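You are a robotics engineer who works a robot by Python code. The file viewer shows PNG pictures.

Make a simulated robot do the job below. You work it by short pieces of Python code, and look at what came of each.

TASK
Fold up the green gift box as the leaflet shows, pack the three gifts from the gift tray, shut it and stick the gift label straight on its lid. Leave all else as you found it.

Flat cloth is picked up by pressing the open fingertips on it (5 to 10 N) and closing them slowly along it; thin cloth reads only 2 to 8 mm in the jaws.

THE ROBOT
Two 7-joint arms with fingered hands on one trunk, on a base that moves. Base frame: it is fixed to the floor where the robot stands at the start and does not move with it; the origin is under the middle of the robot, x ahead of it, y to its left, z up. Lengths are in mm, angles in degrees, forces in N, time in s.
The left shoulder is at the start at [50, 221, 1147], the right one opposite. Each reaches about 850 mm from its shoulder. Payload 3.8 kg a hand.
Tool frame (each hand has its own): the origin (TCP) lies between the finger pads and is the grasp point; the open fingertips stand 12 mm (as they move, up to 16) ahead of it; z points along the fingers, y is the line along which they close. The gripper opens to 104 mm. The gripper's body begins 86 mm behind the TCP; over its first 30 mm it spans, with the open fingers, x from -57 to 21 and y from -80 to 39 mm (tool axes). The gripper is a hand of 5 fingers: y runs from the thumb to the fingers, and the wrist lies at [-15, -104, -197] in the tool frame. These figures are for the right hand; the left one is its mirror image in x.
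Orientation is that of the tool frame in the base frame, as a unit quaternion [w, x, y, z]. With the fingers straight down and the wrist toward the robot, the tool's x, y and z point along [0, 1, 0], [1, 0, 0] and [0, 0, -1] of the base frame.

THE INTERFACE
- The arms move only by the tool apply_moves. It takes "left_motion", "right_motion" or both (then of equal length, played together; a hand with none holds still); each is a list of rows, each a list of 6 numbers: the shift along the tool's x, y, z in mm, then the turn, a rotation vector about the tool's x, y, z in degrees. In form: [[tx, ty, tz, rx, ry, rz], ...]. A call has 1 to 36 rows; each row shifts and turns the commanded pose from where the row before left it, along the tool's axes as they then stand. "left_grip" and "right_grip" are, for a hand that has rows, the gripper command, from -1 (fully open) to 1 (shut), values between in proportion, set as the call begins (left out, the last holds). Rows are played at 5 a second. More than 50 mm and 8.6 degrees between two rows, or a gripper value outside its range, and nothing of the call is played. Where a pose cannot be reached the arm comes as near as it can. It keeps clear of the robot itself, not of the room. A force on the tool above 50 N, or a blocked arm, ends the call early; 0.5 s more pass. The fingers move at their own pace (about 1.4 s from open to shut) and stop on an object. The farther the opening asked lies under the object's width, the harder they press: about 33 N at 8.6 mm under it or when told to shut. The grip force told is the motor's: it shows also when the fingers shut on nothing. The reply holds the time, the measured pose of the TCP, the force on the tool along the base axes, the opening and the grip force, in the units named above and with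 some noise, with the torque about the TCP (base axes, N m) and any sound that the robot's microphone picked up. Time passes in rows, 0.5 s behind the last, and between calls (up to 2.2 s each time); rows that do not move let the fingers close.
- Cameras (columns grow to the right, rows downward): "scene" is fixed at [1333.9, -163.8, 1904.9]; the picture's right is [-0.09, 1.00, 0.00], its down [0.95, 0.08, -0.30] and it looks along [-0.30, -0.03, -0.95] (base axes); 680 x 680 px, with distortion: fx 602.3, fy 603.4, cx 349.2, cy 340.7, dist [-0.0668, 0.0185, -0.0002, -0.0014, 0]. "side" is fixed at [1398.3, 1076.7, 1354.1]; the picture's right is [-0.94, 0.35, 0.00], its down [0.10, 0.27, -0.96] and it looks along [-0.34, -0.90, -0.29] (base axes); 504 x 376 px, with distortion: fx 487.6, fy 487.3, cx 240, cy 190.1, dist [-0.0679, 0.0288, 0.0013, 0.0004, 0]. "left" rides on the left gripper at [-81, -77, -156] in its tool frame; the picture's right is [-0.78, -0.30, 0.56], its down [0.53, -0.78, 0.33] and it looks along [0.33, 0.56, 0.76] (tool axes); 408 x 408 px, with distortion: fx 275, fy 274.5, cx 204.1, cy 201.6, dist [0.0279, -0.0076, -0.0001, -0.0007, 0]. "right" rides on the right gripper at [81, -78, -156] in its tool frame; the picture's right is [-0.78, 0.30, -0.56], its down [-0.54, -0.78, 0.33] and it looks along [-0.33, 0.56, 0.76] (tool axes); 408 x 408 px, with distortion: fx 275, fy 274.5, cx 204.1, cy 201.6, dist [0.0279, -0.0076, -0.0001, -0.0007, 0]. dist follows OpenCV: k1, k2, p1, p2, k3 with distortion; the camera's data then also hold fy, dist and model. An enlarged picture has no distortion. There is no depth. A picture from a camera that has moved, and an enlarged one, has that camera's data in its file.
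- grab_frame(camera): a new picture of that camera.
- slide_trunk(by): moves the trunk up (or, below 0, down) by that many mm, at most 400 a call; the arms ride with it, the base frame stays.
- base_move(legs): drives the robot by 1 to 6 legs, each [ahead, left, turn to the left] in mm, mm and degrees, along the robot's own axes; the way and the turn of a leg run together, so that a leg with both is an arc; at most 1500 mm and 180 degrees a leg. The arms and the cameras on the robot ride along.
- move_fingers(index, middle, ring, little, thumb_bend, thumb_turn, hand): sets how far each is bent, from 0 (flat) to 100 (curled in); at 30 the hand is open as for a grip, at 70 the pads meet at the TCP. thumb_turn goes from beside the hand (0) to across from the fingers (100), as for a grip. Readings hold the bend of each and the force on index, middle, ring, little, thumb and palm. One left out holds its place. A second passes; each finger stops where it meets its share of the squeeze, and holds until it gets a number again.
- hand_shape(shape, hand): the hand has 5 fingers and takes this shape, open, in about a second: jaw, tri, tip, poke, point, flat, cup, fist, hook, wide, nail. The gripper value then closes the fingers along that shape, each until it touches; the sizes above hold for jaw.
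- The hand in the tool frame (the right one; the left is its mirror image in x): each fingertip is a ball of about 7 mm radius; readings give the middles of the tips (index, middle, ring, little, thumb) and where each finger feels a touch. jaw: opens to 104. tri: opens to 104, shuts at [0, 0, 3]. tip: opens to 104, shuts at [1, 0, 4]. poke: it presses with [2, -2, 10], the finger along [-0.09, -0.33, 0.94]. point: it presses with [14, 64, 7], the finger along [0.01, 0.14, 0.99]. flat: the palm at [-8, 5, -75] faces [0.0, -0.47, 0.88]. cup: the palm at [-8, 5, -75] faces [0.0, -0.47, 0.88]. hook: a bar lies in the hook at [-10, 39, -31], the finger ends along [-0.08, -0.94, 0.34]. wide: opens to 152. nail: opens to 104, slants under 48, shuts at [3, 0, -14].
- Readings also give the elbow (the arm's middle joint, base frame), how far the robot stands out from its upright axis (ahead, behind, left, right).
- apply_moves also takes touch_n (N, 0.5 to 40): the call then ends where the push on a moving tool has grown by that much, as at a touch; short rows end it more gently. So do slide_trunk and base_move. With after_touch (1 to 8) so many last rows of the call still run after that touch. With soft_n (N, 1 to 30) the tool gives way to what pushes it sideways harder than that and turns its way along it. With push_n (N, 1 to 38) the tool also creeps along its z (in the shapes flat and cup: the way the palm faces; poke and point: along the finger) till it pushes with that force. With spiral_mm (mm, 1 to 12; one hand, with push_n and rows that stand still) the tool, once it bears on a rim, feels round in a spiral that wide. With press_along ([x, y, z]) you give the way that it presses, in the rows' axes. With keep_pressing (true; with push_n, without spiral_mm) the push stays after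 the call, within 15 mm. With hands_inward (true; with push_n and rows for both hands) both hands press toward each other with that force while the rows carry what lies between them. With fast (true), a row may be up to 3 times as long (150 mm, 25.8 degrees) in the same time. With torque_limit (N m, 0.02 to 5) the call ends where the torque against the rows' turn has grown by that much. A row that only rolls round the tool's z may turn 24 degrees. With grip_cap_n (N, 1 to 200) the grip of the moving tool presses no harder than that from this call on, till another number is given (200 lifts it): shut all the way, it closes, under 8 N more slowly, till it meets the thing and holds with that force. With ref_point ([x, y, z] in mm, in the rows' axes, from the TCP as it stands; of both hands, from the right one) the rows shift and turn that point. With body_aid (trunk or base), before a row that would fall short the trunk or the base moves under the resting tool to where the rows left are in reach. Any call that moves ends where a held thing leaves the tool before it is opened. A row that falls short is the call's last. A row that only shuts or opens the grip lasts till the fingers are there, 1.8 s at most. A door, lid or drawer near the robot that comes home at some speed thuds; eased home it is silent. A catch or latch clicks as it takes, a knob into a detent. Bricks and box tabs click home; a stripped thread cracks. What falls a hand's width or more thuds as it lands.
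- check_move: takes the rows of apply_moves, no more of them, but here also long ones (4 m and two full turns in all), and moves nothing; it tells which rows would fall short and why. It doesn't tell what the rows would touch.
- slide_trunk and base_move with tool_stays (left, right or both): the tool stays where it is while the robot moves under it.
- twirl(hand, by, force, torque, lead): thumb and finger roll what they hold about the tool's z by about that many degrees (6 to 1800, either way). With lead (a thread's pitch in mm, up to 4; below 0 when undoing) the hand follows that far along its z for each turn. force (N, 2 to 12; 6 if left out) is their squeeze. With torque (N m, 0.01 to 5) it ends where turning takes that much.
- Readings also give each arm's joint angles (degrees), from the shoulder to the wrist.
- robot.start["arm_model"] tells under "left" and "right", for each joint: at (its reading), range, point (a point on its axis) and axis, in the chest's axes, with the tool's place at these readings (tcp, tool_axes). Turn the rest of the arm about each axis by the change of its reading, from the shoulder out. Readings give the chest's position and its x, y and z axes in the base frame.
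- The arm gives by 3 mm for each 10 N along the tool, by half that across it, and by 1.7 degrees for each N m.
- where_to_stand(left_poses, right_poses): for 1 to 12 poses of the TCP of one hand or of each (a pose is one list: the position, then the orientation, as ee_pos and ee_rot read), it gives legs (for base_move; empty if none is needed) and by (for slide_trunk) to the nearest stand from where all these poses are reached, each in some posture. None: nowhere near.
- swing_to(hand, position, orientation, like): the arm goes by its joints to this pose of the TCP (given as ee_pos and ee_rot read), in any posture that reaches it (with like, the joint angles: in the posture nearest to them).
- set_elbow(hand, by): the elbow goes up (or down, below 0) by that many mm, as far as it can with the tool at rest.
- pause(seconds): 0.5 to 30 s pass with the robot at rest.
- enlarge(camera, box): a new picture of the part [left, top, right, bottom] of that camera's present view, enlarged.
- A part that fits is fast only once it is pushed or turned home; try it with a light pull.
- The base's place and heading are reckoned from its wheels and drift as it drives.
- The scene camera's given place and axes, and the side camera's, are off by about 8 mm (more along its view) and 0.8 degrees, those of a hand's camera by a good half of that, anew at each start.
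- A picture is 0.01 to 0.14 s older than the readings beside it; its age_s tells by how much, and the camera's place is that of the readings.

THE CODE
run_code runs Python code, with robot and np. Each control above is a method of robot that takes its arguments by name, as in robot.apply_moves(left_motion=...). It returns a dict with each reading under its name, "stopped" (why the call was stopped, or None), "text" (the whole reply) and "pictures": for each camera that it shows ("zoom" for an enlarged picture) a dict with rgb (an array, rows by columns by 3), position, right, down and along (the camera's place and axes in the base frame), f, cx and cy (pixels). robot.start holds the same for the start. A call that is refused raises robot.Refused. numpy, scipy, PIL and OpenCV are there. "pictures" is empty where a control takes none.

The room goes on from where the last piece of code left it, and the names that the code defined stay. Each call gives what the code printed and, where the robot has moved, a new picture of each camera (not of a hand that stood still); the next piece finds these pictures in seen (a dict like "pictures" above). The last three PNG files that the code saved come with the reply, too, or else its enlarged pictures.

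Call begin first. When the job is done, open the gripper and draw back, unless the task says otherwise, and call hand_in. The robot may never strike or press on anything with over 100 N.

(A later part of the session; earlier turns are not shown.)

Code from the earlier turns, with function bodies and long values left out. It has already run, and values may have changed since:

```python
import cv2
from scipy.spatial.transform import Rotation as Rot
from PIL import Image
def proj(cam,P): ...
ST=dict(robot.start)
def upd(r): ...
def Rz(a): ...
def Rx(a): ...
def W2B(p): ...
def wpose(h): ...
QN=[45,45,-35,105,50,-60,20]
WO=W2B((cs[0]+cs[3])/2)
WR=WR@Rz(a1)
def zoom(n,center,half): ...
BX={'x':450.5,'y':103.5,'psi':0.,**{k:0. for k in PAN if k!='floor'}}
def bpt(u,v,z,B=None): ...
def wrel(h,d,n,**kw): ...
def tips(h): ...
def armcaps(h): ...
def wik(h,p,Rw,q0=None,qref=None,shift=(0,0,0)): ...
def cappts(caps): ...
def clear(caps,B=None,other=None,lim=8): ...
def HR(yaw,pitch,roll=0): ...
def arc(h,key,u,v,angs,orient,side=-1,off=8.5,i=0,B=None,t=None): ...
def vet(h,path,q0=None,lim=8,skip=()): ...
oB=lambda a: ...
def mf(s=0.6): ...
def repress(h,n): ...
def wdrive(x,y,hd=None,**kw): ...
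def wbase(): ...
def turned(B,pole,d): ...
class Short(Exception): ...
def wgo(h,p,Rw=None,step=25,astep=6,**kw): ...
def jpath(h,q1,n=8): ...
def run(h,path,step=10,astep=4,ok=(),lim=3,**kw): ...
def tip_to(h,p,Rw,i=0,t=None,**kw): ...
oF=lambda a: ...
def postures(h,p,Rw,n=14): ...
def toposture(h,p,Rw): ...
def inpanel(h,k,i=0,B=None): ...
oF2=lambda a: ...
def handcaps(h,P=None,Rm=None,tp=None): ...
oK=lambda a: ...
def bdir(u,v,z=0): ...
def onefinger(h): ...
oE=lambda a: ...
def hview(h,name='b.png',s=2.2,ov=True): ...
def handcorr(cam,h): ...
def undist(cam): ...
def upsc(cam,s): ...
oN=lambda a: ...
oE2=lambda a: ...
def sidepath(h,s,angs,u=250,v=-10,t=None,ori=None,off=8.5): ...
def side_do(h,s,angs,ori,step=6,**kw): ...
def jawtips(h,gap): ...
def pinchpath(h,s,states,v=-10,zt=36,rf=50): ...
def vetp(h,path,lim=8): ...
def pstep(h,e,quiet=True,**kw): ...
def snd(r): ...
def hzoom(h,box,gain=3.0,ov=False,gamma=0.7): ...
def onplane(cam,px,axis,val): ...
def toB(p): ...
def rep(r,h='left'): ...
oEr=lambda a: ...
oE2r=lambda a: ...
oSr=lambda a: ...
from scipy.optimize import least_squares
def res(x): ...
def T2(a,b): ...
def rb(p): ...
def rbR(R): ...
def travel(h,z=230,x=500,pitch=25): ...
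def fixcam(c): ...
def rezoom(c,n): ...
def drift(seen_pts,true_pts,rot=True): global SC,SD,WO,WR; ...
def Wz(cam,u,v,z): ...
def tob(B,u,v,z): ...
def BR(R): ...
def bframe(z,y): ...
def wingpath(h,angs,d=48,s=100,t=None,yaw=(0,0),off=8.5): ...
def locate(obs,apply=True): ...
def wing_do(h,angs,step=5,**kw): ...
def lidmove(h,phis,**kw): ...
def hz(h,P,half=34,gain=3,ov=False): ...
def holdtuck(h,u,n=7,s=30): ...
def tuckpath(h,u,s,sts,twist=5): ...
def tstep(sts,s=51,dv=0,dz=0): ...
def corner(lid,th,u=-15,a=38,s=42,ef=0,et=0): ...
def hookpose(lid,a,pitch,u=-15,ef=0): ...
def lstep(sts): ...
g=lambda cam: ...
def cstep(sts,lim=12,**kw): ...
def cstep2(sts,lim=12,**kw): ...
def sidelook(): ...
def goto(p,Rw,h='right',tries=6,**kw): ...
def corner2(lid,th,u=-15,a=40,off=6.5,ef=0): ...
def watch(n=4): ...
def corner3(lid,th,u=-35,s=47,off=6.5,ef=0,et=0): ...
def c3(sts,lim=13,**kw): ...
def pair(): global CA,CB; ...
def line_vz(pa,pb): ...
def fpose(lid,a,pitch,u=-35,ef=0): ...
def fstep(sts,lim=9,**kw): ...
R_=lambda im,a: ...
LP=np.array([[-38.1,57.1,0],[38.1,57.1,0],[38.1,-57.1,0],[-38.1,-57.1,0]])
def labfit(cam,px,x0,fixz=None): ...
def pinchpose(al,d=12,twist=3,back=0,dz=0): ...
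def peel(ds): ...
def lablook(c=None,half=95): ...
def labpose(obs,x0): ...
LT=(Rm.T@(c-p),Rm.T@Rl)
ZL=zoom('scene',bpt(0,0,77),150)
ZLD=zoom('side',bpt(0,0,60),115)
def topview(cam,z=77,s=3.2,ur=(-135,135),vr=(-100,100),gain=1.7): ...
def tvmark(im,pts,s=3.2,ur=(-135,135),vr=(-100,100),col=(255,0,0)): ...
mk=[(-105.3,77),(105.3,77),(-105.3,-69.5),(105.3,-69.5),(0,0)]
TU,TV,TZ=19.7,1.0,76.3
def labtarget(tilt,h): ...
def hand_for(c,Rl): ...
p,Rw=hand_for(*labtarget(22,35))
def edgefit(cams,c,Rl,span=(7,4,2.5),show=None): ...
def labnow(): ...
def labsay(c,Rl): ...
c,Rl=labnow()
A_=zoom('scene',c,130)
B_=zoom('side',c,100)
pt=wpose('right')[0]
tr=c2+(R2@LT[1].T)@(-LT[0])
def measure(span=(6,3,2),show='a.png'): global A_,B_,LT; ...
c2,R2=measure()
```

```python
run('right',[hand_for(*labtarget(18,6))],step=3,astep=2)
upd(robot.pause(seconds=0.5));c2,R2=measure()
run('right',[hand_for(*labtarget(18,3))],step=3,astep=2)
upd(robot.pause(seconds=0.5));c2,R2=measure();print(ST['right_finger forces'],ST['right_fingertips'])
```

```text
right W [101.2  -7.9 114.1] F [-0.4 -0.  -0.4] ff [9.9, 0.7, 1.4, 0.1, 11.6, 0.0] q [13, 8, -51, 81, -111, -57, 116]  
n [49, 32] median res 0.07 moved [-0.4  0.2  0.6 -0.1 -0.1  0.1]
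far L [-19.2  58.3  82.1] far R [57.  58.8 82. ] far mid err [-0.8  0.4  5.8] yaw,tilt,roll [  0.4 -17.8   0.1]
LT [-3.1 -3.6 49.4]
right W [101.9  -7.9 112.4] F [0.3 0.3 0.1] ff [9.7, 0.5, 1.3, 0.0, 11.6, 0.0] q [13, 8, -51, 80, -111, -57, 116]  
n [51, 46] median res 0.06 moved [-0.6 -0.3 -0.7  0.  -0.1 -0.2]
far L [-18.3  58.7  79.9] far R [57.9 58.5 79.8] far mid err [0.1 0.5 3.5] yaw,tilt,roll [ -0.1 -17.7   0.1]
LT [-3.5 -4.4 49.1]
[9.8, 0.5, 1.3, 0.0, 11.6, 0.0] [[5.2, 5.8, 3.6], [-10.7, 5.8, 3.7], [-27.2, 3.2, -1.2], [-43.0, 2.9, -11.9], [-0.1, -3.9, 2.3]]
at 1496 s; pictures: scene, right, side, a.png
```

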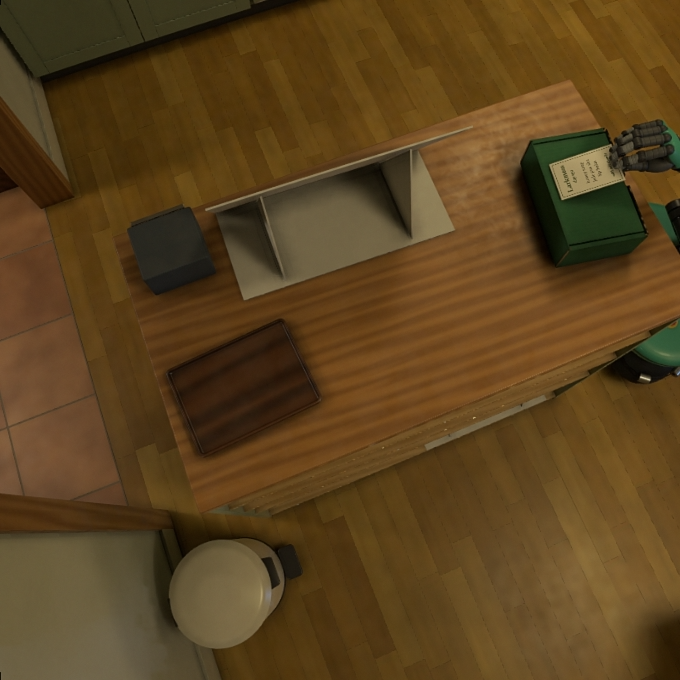

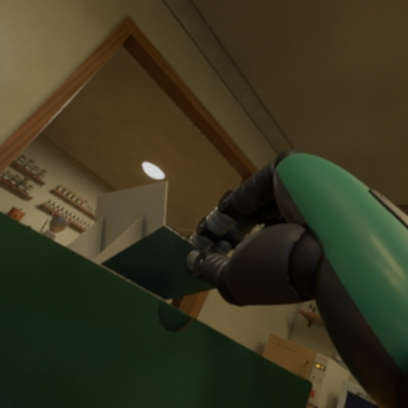

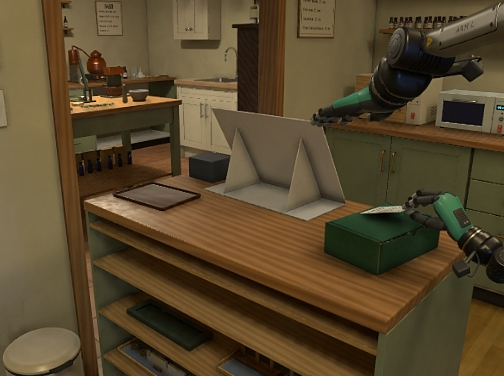

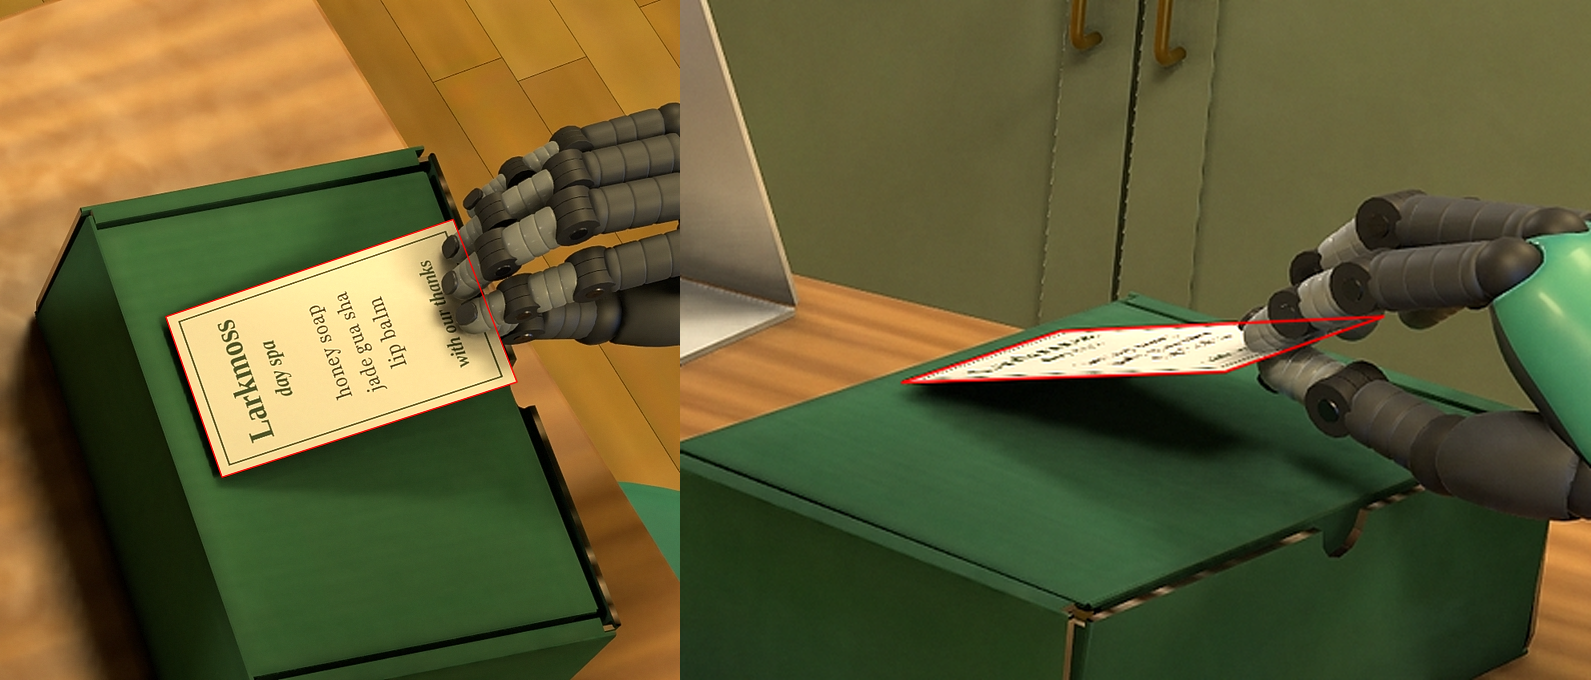

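```python
r=wrel('right',bdir(0,-1.0,-6.5),6);mf()
c2,R2=measure()
tp=np.array(ST['left_fingertips']);print(tp)
for yaw in(-45,-60,-75):
  for pitch in(25,35,45):
    Rw=BR(HR(yaw,pitch,0));p=bpt(TU,50,TZ+10)-Rw@tp[1]
    q,e,a,pts=wik('left',p,Rw,QN,QN);caps=handcaps('left',p,Rw,tp)+[(pts[5],pts[3],38,'fore')]
    print(yaw,pitch,np.round(q).astype(int).tolist(),round(e,1),np.round([toB(p+Rw@t) for t in tp]).astype(int).tolist(),{'%s-%s'%k:v for k,v in clear(caps,BX,handcaps('right')+armcaps('right'),14).items() if k[1] in('hand','stand') or k[0][:2] not in('f0','f1','f2')})
```

```text
right W [ 98.2  -7.9 106.2] F [-0.9 -0.2  0.3] ff [9.8, 0.5, 1.2, 0.0, 11.6, 0.0] q [13, 8, -52, 79, -112, -58, 117]  
   mean F: L [-0.3, -0.05, -0.45] [0.0, 0.1, 0.1, 0.1, 0.1, 0.0]  R [-0.06, -0.08, 0.36] [9.9, 0.5, 1.2, 0.1, 11.6, 0.0]
n [50, 45] median res 0.06 moved [ 2.1  0.6  1.4 -0.3 -1.4  0.2]
far L [-18.4  57.5  76.6] far R [57.8 57.4 76.5] far mid err [-0.  -0.6  0.3] yaw,tilt,roll [ -0.1 -16.2   0.1]
LT [-2.6 -2.6 50.6]
[[-11.8  96.3 -23.8]
 [ 10.8 105.7 -19.9]
 [ 32.   98.  -23.7]
 [ 55.3  75.3 -36.2]
 [-38.9  57.1 -46.8]]
-45 25 [40, 33, -49, 88, 57, -47, -11] 0.0 [[29, 27, 89], [20, 50, 86], [-1, 59, 89], [-35, 58, 97], [18, -22, 105]] {'f3d-lid': 13, 'f0p-hand': 11, 'thd-hand': -12, 'thp-hand': 10}
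-45 35 [46, 30, -50, 86, 55, -61, -7] 0.0 [[29, 27, 90], [20, 50, 86], [-1, 60, 90], [-33, 60, 103], [21, -19, 113]] {'thd-hand': -8, 'thp-hand': 7}
-45 45 [53, 25, -52, 81, 55, -74, -6] 0.0 [[30, 28, 92], [20, 50, 86], [0, 60, 91], [-31, 62, 108], [24, -16, 121]] {'thd-hand': 1, 'thp-hand': 10}
-60 25 [42, 27, -40, 74, 73, -57, -44] 0.1 [[22, 25, 89], [20, 50, 86], [2, 64, 89], [-31, 72, 97], [-1, -19, 105]] {'f3d-back': 14, 'f3d-lid': 13, 'thd-hand': -1}
-60 35 [49, 26, -45, 74, 68, -66, -35] 0.1 [[23, 26, 90], [20, 50, 86], [2, 65, 90], [-29, 73, 103], [3, -17, 113]] {'thd-hand': -1}
-60 45 [56, 22, -49, 70, 63, -76, -30] 0.1 [[24, 26, 92], [20, 50, 86], [3, 65, 91], [-26, 75, 108], [7, -15, 121]] {'thd-hand': 2}
-75 25 [50, 17, -33, 51, 78, -72, -71] 0.2 [[16, 26, 89], [20, 50, 86], [6, 68, 89], [-23, 85, 97], [-18, -12, 105]] {}
-75 35 [55, 17, -40, 53, 72, -75, -61] 0.1 [[16, 26, 90], [20, 50, 86], [7, 68, 90], [-21, 85, 103], [-14, -11, 113]] {'thd-hand': 13}
-75 45 [61, 15, -45, 52, 67, -80, -55] 0.1 [[17, 26, 92], [20, 50, 86], [8, 69, 91], [-18, 86, 108], [-9, -9, 121]] {'thd-hand': 13}
at 1498 s; pictures: scene, right, side, a.png
```

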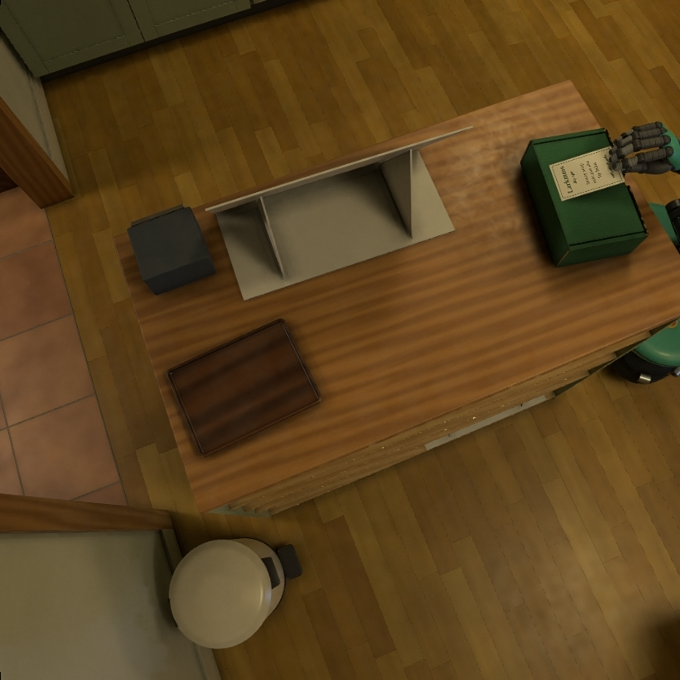

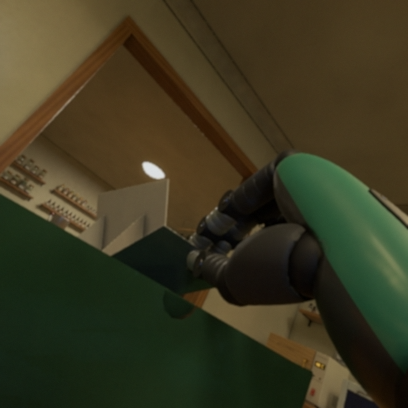

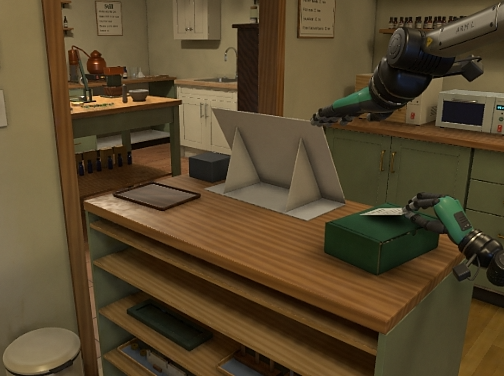

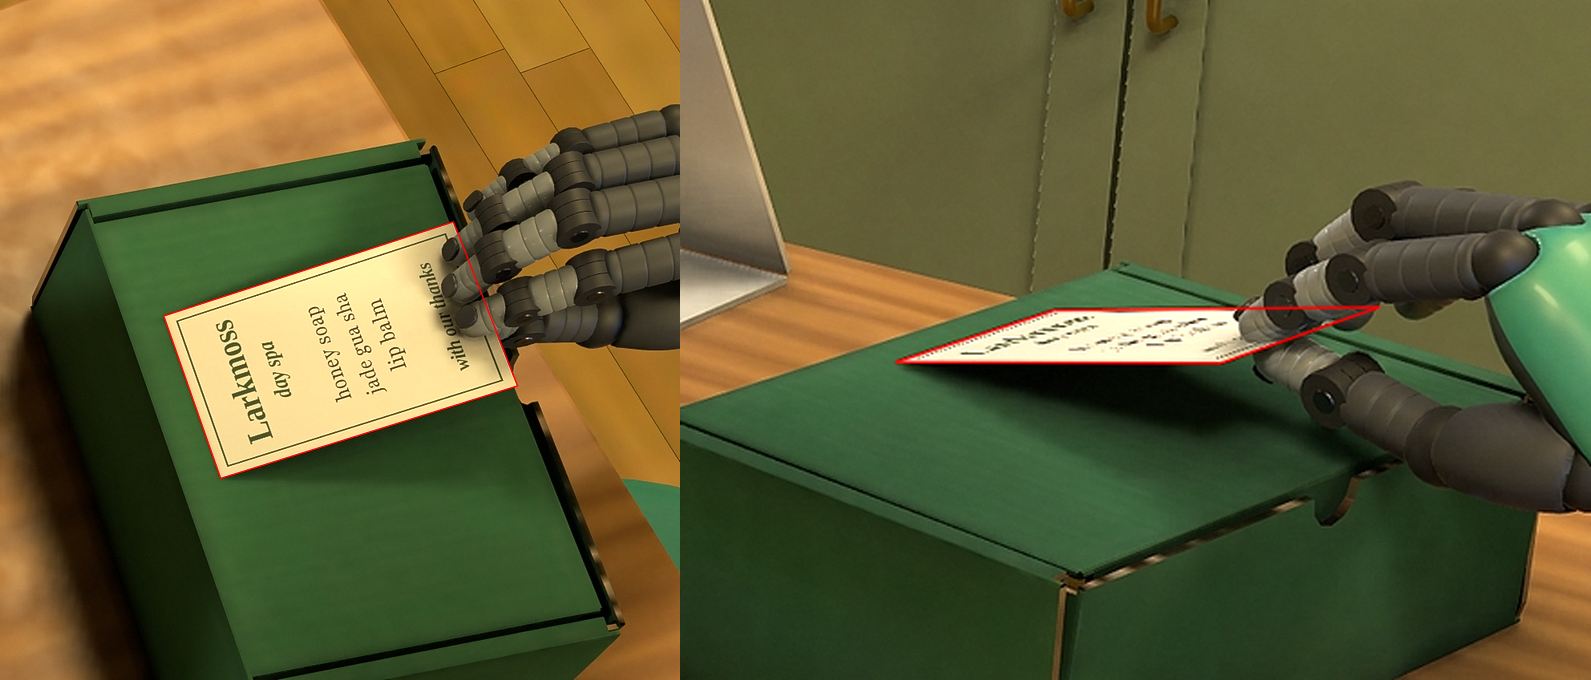

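```python
onefinger('left');upd(robot.pause(seconds=0.5));tp=np.array(ST['left_fingertips']);print(tp)
Pl=np.array([[x,y,0] for x in np.linspace(-38,38,9) for y in np.linspace(-57,57,13)])@R2.T+c2
for yaw in(-45,-60,-75):
  for pitch in(35,45,55):
    Rw=BR(HR(yaw,pitch,0));p=bpt(TU,49,TZ+10)-Rw@tp[0]
    q,e,a,pts=wik('left',p,Rw,QN,QN);caps=handcaps('left',p,Rw,tp)+[(pts[5],pts[3],38,'fore')]
    P_,R_r,N_=cappts([c for c in caps if c[3]!='f0d']);dl=(np.linalg.norm(P_[:,None]-Pl[None],axis=-1).min(1)-R_r).min()
    print(yaw,pitch,np.round(q).astype(int).tolist(),round(e,1),'label %.0f'%dl,{'%s-%s'%k:v for k,v in clear(caps,BX,handcaps('right')+armcaps('right'),25).items() if k[0]!='f0d'})
```

```text
[[-11.8, 96.3, -23.8], [10.3, -7.3, -57.5], [24.6, -9.0, -62.9], [39.5, -9.8, -67.1], [-16.5, 33.6, -30.0]] [1.0, 100.0, 100.0, 100.0, 100.0, 88.0]
[[-11.8  96.3 -23.8]
 [ 10.3  -7.3 -57.5]
 [ 24.6  -9.  -62.9]
 [ 39.5  -9.8 -67.1]
 [-16.5  33.6 -30. ]]
-45 35 [48, 28, -49, 80, 57, -61, -12] 0.0 label -6 {'f2p-lid': 11, 'f1d-lid': 7, 'f2d-lid': 13, 'f1p-lid': 5, 'thd-lid': 7}
-45 45 [54, 23, -51, 74, 56, -72, -11] 0.1 label 2 {'f2p-lid': 21, 'f1d-lid': 17, 'f2d-lid': 23, 'f1p-lid': 15, 'thd-lid': 18, 'thd-hand': 24}
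-45 55 [61, 17, -53, 65, 55, -83, -11] 0.1 label 12 {}
-60 35 [51, 22, -44, 65, 68, -66, -40] 0.1 label 5 {'f2d-back': 24, 'f2p-back': 22, 'f2p-lid': 11, 'f1d-lid': 7, 'f2d-lid': 13, 'f1p-lid': 5, 'thd-lid': 7}
-60 45 [58, 18, -48, 60, 63, -75, -35] 0.1 label 9 {'f2p-lid': 21, 'f1d-lid': 17, 'f2d-lid': 23, 'f1p-lid': 15, 'thd-lid': 18}
-60 55 [65, 12, -51, 52, 58, -83, -33] 0.1 label 17 {}
-75 35 [60, 11, -37, 39, 70, -74, -68] 0.3 label 14 {'f2p-back': 11, 'f1d-back': 19, 'f2d-back': 13, 'f1p-back': 17, 'f2p-lid': 11, 'f1d-lid': 7, 'f2d-lid': 13, 'f1p-lid': 5, 'thd-lid': 7}
-75 45 [65, 9, -42, 37, 64, -78, -62] 0.3 label 17 {'f2d-back': 24, 'f1p-back': 23, 'f2p-back': 22, 'f2p-lid': 21, 'f1d-lid': 17, 'f2d-lid': 23, 'f1p-lid': 15, 'thd-lid': 18}
-75 55 [72, 3, -46, 29, 58, -82, -59] 0.4 label 23 {}
at 1504 s; pictures: scene, left, side
```

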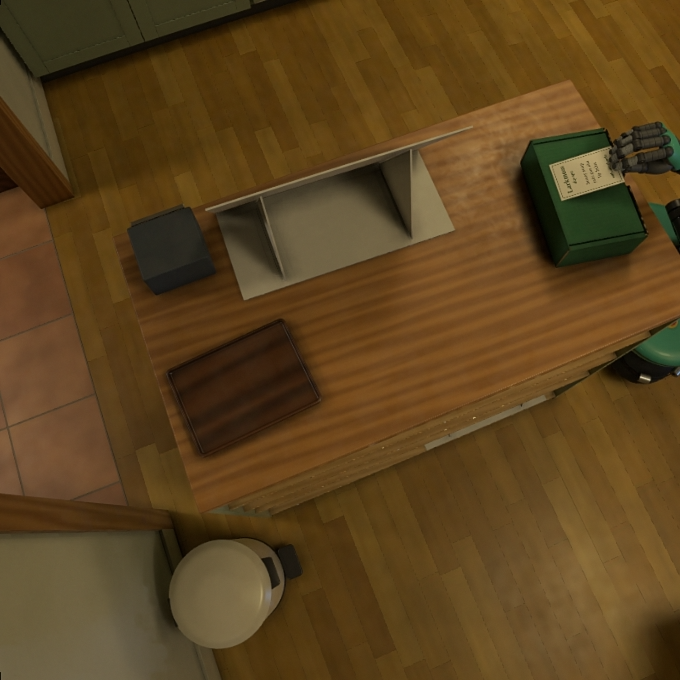

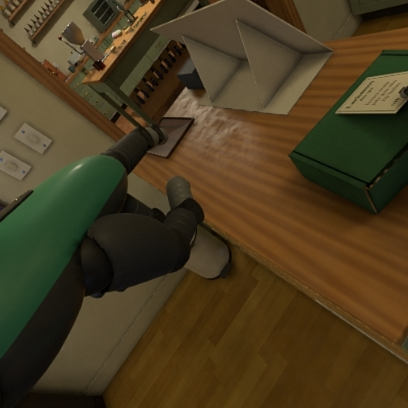

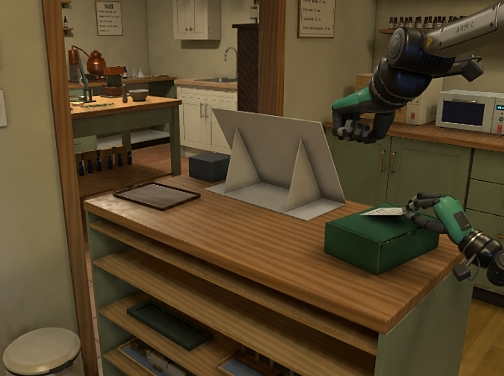

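```python
RLF=BR(HR(-58,55));pf=bpt(TU,49,TZ+10)-RLF@tp[0]
run('left',[(pf+bdir(-110,-10,110),RLF),(pf+[0,0,45],RLF),(pf+[0,0,15],RLF)],step=14,astep=4,lim=8)
upd(robot.pause(seconds=0.5));print(toB(tips('left')[0]),toB(wpose('right')[0]))
A_=zoom('scene',bpt(TU,20,90),110);B_=zoom('side',bpt(TU,20,90),85)
a=np.clip(A_['rgb']*1.5,0,255).astype(np.uint8);b=np.clip(B_['rgb']*1.5,0,255).astype(np.uint8)
for im,cam in((a,A_),(b,B_)): cv2.circle(im,tuple(int(round(x)) for x in proj(cam,W2B(tips('left')[0]))[0]),2,(255,0,0),-1)
Image.fromarray(np.hstack([a,cv2.resize(b,(912,680),interpolation=cv2.INTER_CUBIC)])).save('a.png')
```

```text
left W [166.9  69.4 110.2] F [-0.3  0.3  0.2] ff [0.0, 0.1, 0.0, 0.1, 0.1, 0.0] q [65, 14, -52, 55, 60, -83, -29]  
[17.6 49.8 99.6] [ 16.6 -46.1 106.1]
at 1511 s; pictures: scene, left, side, a.png
```

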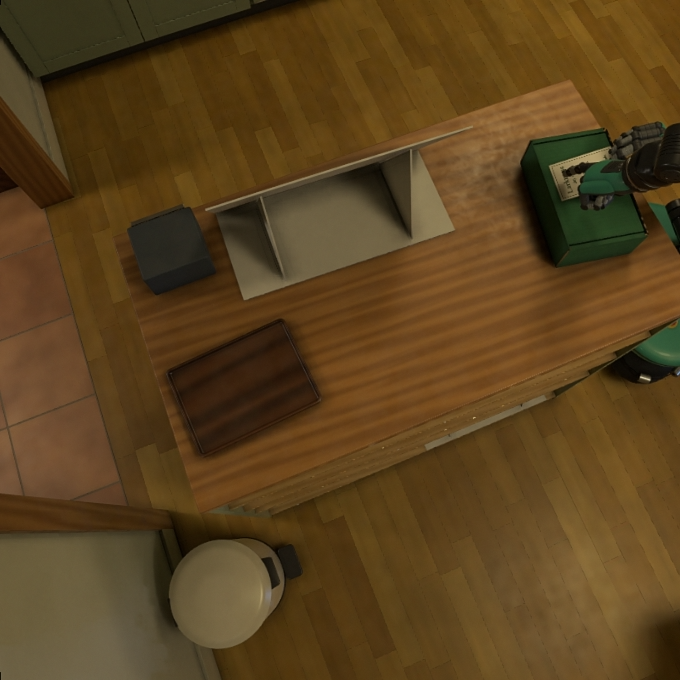

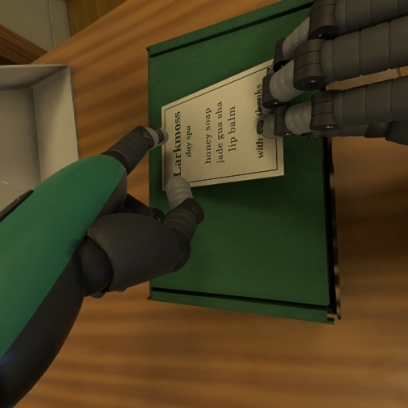

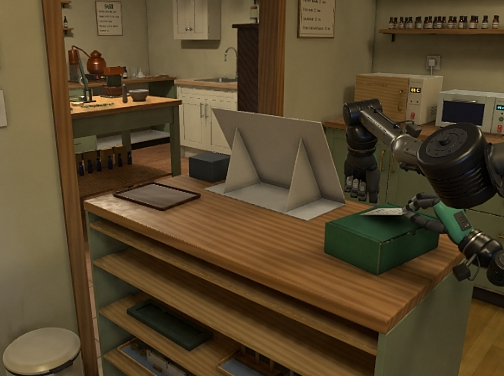

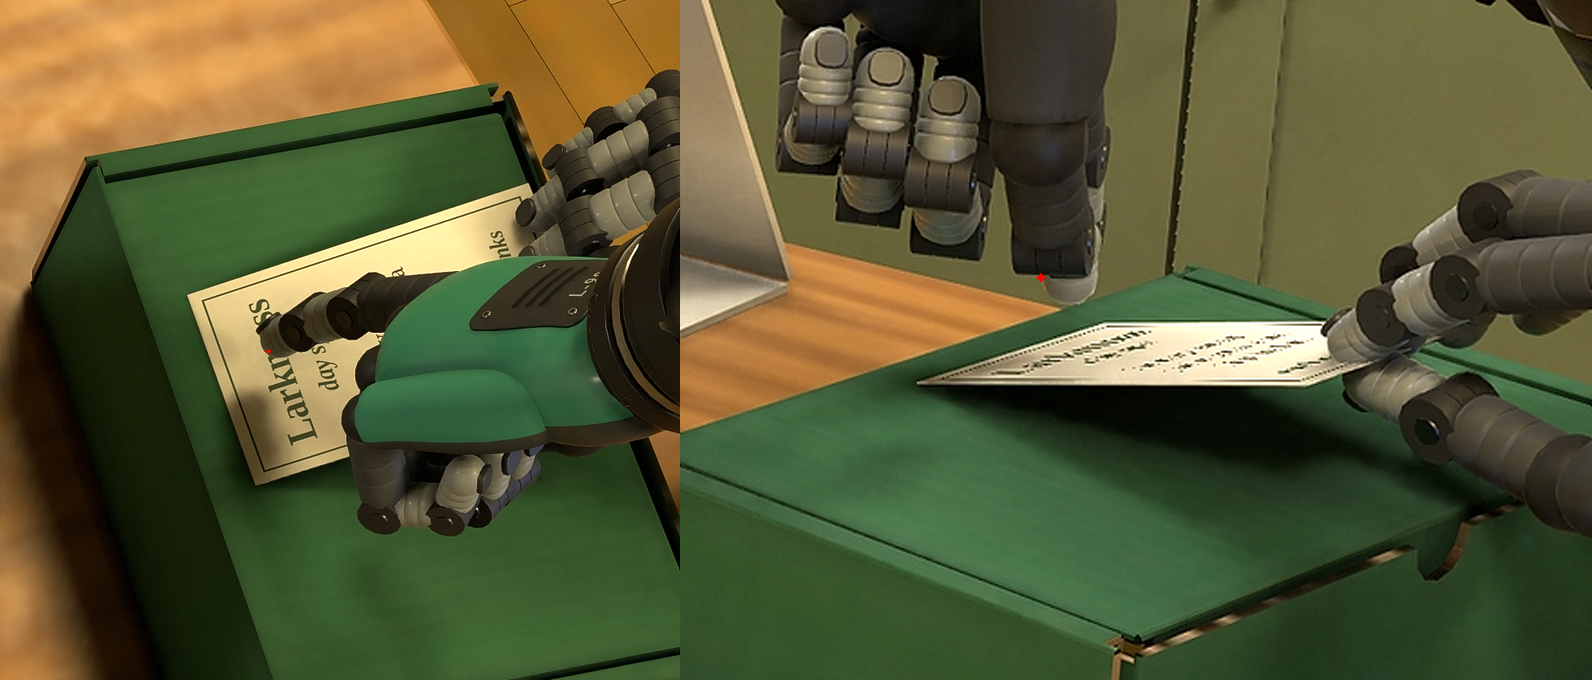

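```python
wrel('left',bdir(-1,3,-4),3)
r=wrel('left',[0,0,-16],16,touch_n=1.8);rep(r,'left')
r=wrel('left',[0,0,-1.5],2);mf()
r=repress('left',4);mf()
print(toB(tips('left')[0]));c2,R2=measure()
```

```text
left W [171.   69.4 106.3] F [-0.3  0.4 -0.2] ff [0.1, 0.1, 0.1, 0.0, 0.1, 0.0] q [66, 14, -52, 54, 60, -83, -30]  
left W [170.8  68.8  94. ] F [ 0.   0.2 -0.7] ff [0.0, 0.0, 0.0, 0.1, 0.0, 0.1] q [65, 13, -53, 52, 60, -81, -31] STOP stopped in row 16 (left hand): the force on the tool changed by as much as was asked; the commanded pose now lies on the row's line, as far along as the tool got 
open 51.7 [0.0, 0.0, 0.0, 0.1, 0.0, 0.1] F [-0.2 -0.  -0.7] tips [[24.0, 58.0, 88.0], [-67.0, 27.0, 150.0], [-28.0, 20.0, 111.0]]
left W [170.4  69.1  93.6] F [-0.7 -0.5 -0.3] ff [0.7, 0.0, 0.1, 0.0, 0.0, 0.1] q [65, 13, -53, 52, 60, -81, -31]  
   mean F: L [0.33, -0.78, 2.28] [2.9, 0.0, 0.1, 0.0, 0.0, 0.0]  R [0.17, -0.06, -0.02] [9.0, 1.1, 1.1, 0.0, 11.4, 0.0]
left W [170.6  67.6  92.8] F [ 1.2 -1.8  3.8] ff [3.6, 0.0, 0.1, 0.1, 0.0, 0.0] q [64, 13, -52, 52, 60, -81, -31]  
   mean F: L [1.56, -2.23, 4.58] [4.2, 0.1, 0.0, 0.0, 0.0, 0.0]  R [-0.28, 0.38, -0.2] [8.6, 1.0, 1.3, 0.0, 11.4, 0.0]
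[18.8 52.8 84. ]
n [24, 38] median res 0.04 moved [ 0.1  0.4  0.3 -0.1 -0.1  0.1]
far L [-19.1  57.   76.4] far R [57.1 57.3 76.6] far mid err [-0.7 -0.9  0.2] yaw,tilt,roll [  0.2 -16.3  -0.1]
LT [-2.2 -2.2 50.6]
at 1520 s; pictures: scene, left, side, a.png
```

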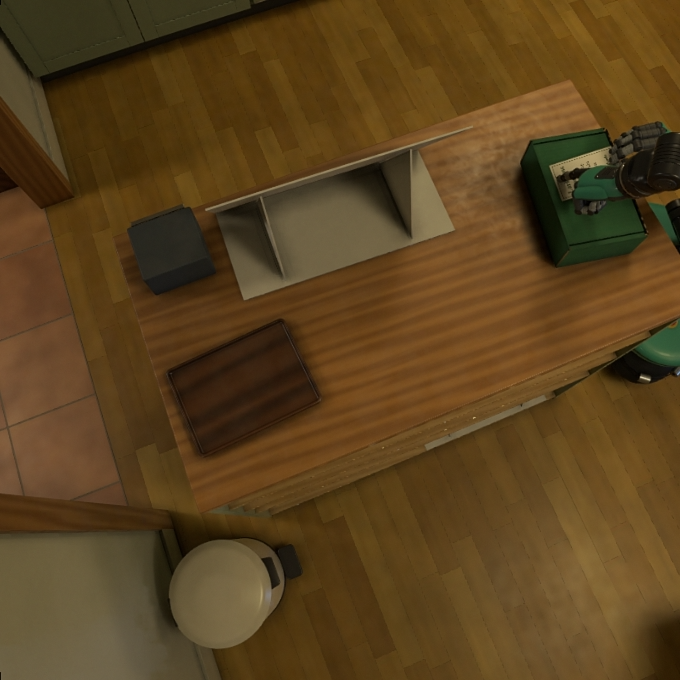

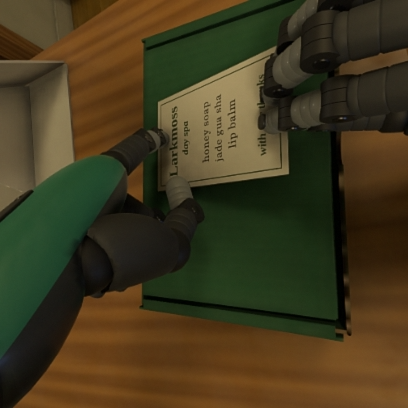

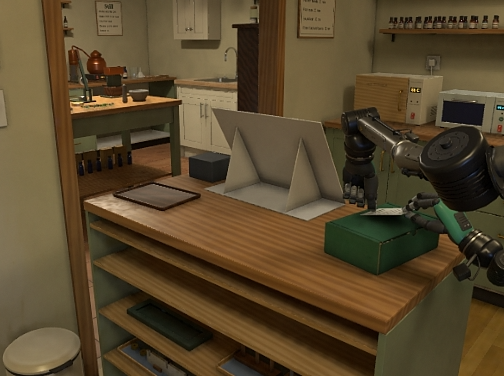

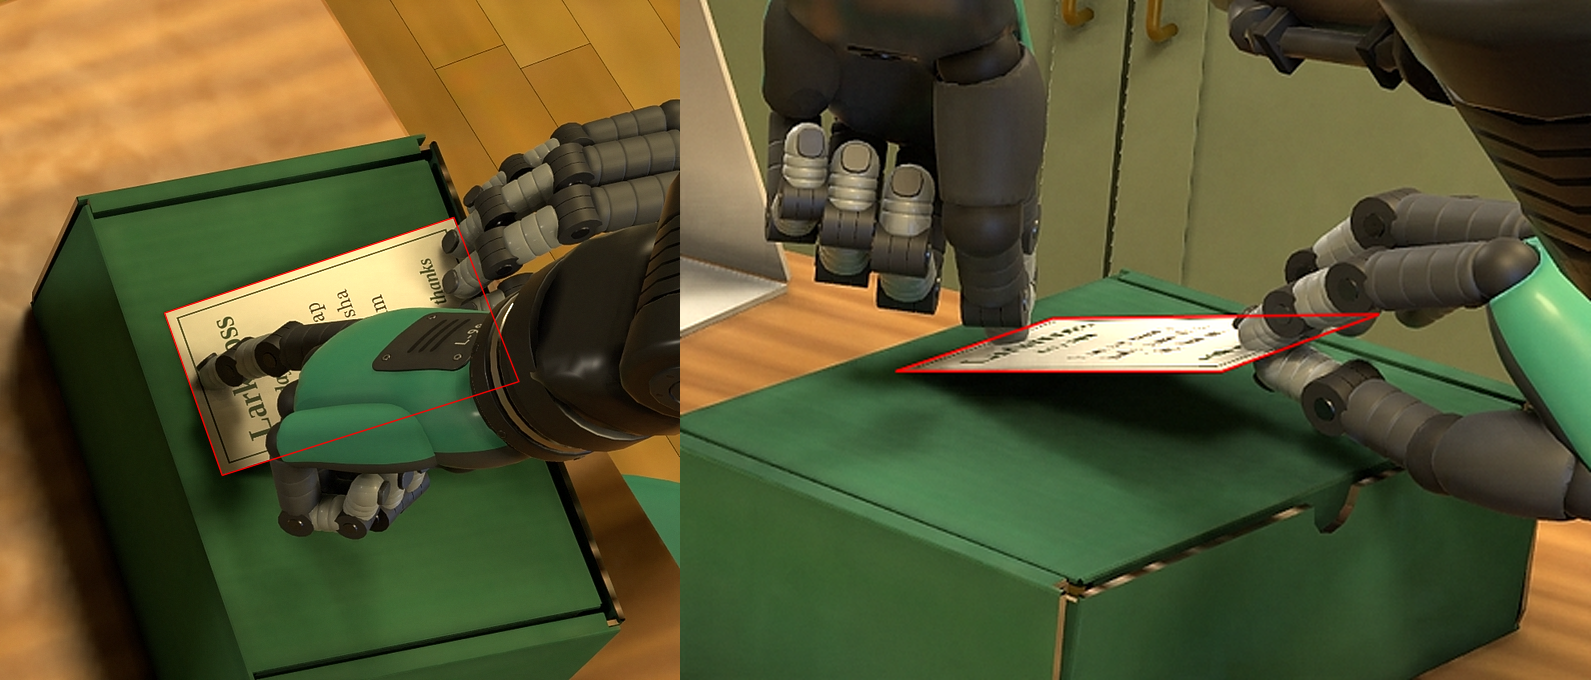

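```python
def lforce():
    r=upd(robot.pause(seconds=1.0));F=WR.T@np.array(r['left_mean force']);print('L',np.round(F,2),r['left_finger forces'],r['left_fingertips'][0]);return F
for k in range(4):
    F=lforce()
    if np.hypot(*F[:2])<1.0 and F[2]>2.5: break
    wrel('left',[F[0]*0.4,F[1]*0.4,np.clip((F[2]-4.5)*0.4,-1,1)],2)
c2,R2=measure()
```

```text
L [ 1.3 -0.2  3.6] [5.5, 0.1, 0.0, 0.1, 0.1, 0.0] [-10.8, 94.8, -22.6]
left W [169.8  69.1  90.7] F [0.5 0.2 2.2] ff [1.6, 0.1, 0.0, 0.0, 0.0, 0.0] q [64, 13, -53, 52, 60, -81, -31]  
L [ 0.9 -1.4  3.8] [3.0, 0.0, 0.0, 0.1, 0.0, 0.1] [-12.6, 95.8, -24.8]
left W [173.1  67.8  92.4] F [-0.3 -1.1  2.4] ff [2.4, 0.1, 0.0, 0.0, 0.1, 0.0] q [65, 13, -52, 52, 60, -80, -31]  
L [ 1.7 -0.2  3.9] [1.8, 0.0, 0.0, 0.0, 0.0, 0.0] [-13.2, 97.8, -28.6]
left W [172.4  66.   91.8] F [ 1.5 -1.5  3.2] ff [3.7, 0.0, 0.1, 0.1, 0.1, 0.0] q [65, 13, -52, 52, 60, -80, -31]  
L [ 0.6 -0.5  4.1] [4.6, 0.0, 0.1, 0.0, 0.0, 0.1] [-10.7, 96.0, -24.0]
n [24, 37] median res 0.03 moved [ 0.   0.2 -0.3  0.   0.3 -0.1]
far L [-18.6  57.1  76.4] far R [57.6 57.  76.5] far mid err [-0.2 -1.1  0.2] yaw,tilt,roll [ -0.1 -16.3  -0.1]
LT [-2.  -2.6 50.7]
at 1526 s; pictures: scene, side, a.png
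```

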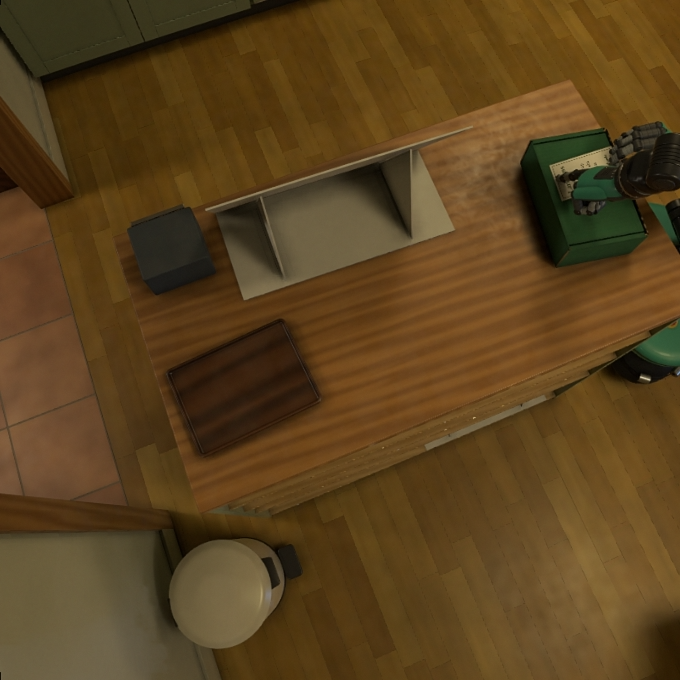

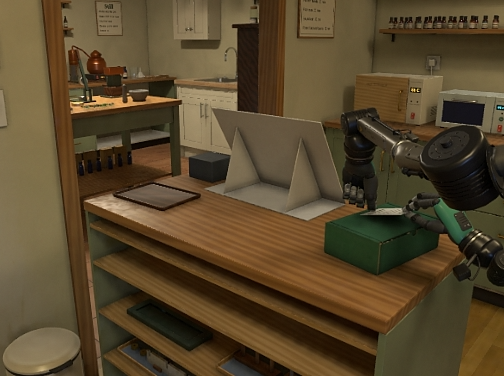

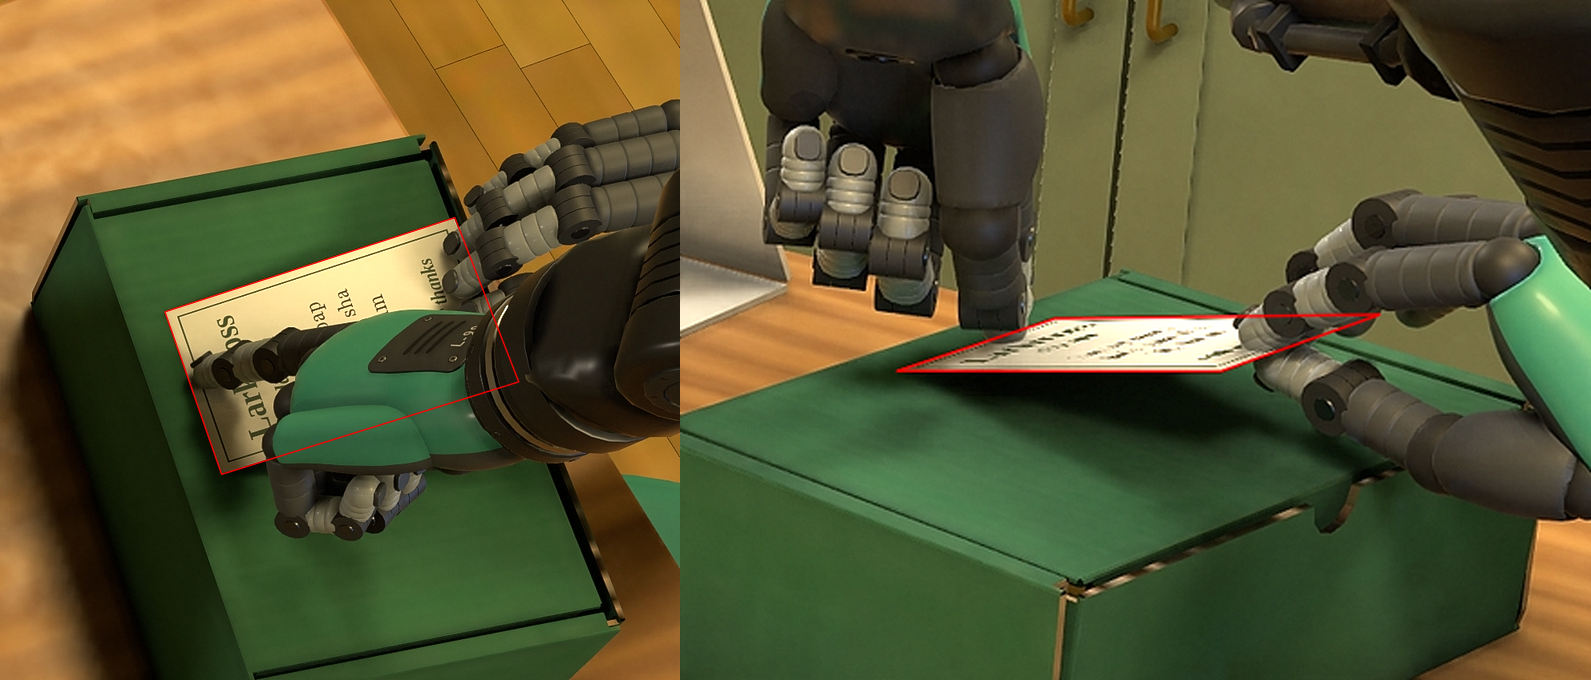

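```python
for k in range(6):
    r=upd(robot.pause(seconds=0.5));print(r['left_bend'],r['left_fingertips'][0],r['left_finger forces'][0],np.round(WR.T@np.array(r['left_mean force']),1),np.round(toB(tips('left')[0]),1))
```

```text
[0.0, 100.0, 100.0, 100.0, 100.0, 88.0] [-13.5, 97.1, -27.1] 3.3 [ 0.4 -0.2  2.9] [19.5 55.8 83. ]
[0.0, 100.0, 100.0, 100.0, 100.0, 88.0] [-10.7, 95.4, -23.9] 5.1 [ 0.8 -1.1  4.5] [18.2 56.6 83.2]
[0.0, 100.0, 100.0, 100.0, 100.0, 88.0] [-11.9, 97.8, -26.9] 2.6 [ 0.4 -0.7  3.4] [21.2 57.8 82.9]
[0.0, 100.0, 100.0, 100.0, 100.0, 88.0] [-11.7, 96.5, -24.7] 4.7 [ 1.1 -0.8  3.7] [19.9 56.9 84.3]
[0.0, 100.0, 100.0, 100.0, 100.0, 88.0] [-12.1, 97.4, -26.1] 2.5 [ 0.7 -0.5  4.5] [19.6 57.1 82.9]
[0.0, 100.0, 100.0, 100.0, 100.0, 88.0] [-12.5, 97.6, -26.7] 4.0 [ 0.5 -0.1  2.3] [20.6 57.1 82.7]
at 1529 s; pictures: scene, side
```

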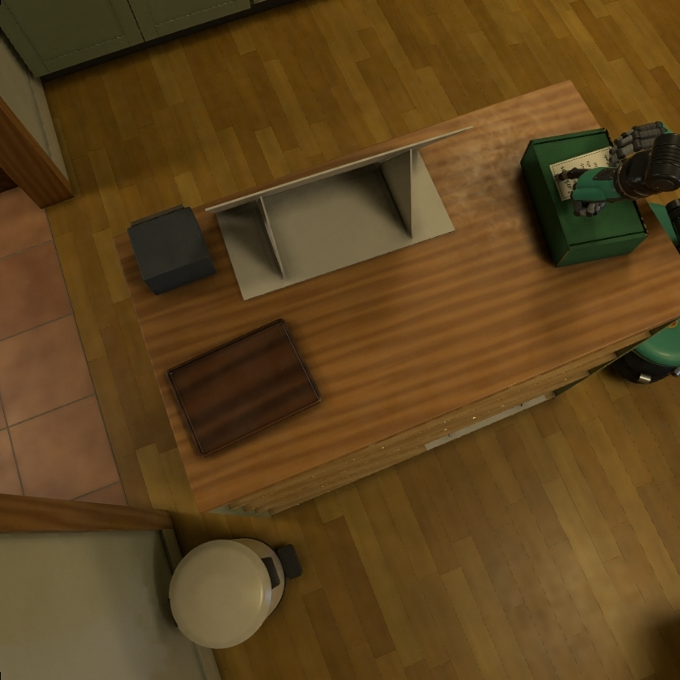

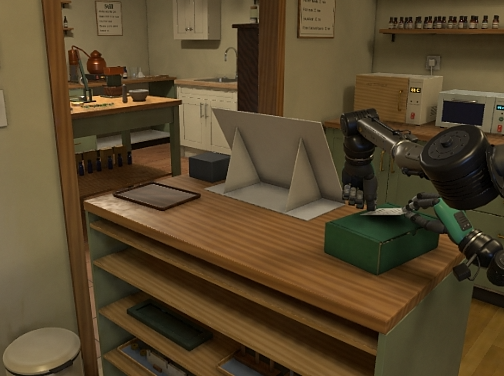

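```python
wrel('left',[0,0,25],5);mf()
c2,R2=measure()
wrel('right',[0,0,5],4);mf()
c2,R2=measure(span=(8,4,2))
```

```text
left W [171.9  68.9 114.5] F [-0.6 -0.  -0.7] ff [0.1, 0.0, 0.1, 0.0, 0.0, 0.0] q [66, 13, -52, 54, 60, -83, -30]  
   mean F: L [-0.03, 0.41, 0.22] [0.0, 0.1, 0.1, 0.0, 0.0, 0.0]  R [-0.13, -0.01, -0.06] [8.5, 1.9, 0.9, 0.1, 11.3, 0.0]
n [34, 45] median res 0.05 moved [-0.1 -0.3  0.4  0.2 -0.3 -0.2]
far L [-18.4  57.8  76.9] far R [57.8 57.3 76.6] far mid err [ 0.  -0.5  0.4] yaw,tilt,roll [ -0.3 -16.2   0.2]
LT [-2.3 -2.2 50.6]
right W [ 99.   -7.3 111.9] F [0.3 0.3 0.3] ff [8.6, 1.7, 1.1, 0.1, 11.3, 0.0] q [13, 8, -51, 80, -111, -58, 116]  
   mean F: L [-0.23, -0.21, 0.14] [0.1, 0.0, 0.1, 0.2, 0.1, 0.1]  R [-0.03, -0.17, -0.06] [8.5, 1.7, 1.2, 0.0, 11.4, 0.1]
n [29, 46] median res 0.05 moved [-0.7 -0.6 -0.7  0.5  0.2 -0.5]
far L [-18.1  57.8  81.6] far R [58.1 56.8 80.7] far mid err [ 0.3 -0.8  4.8] yaw,tilt,roll [ -0.6 -16.4   0.8]
LT [-3.  -3.1 50.2]
at 1533 s; pictures: scene, right, left, side, a.png
```

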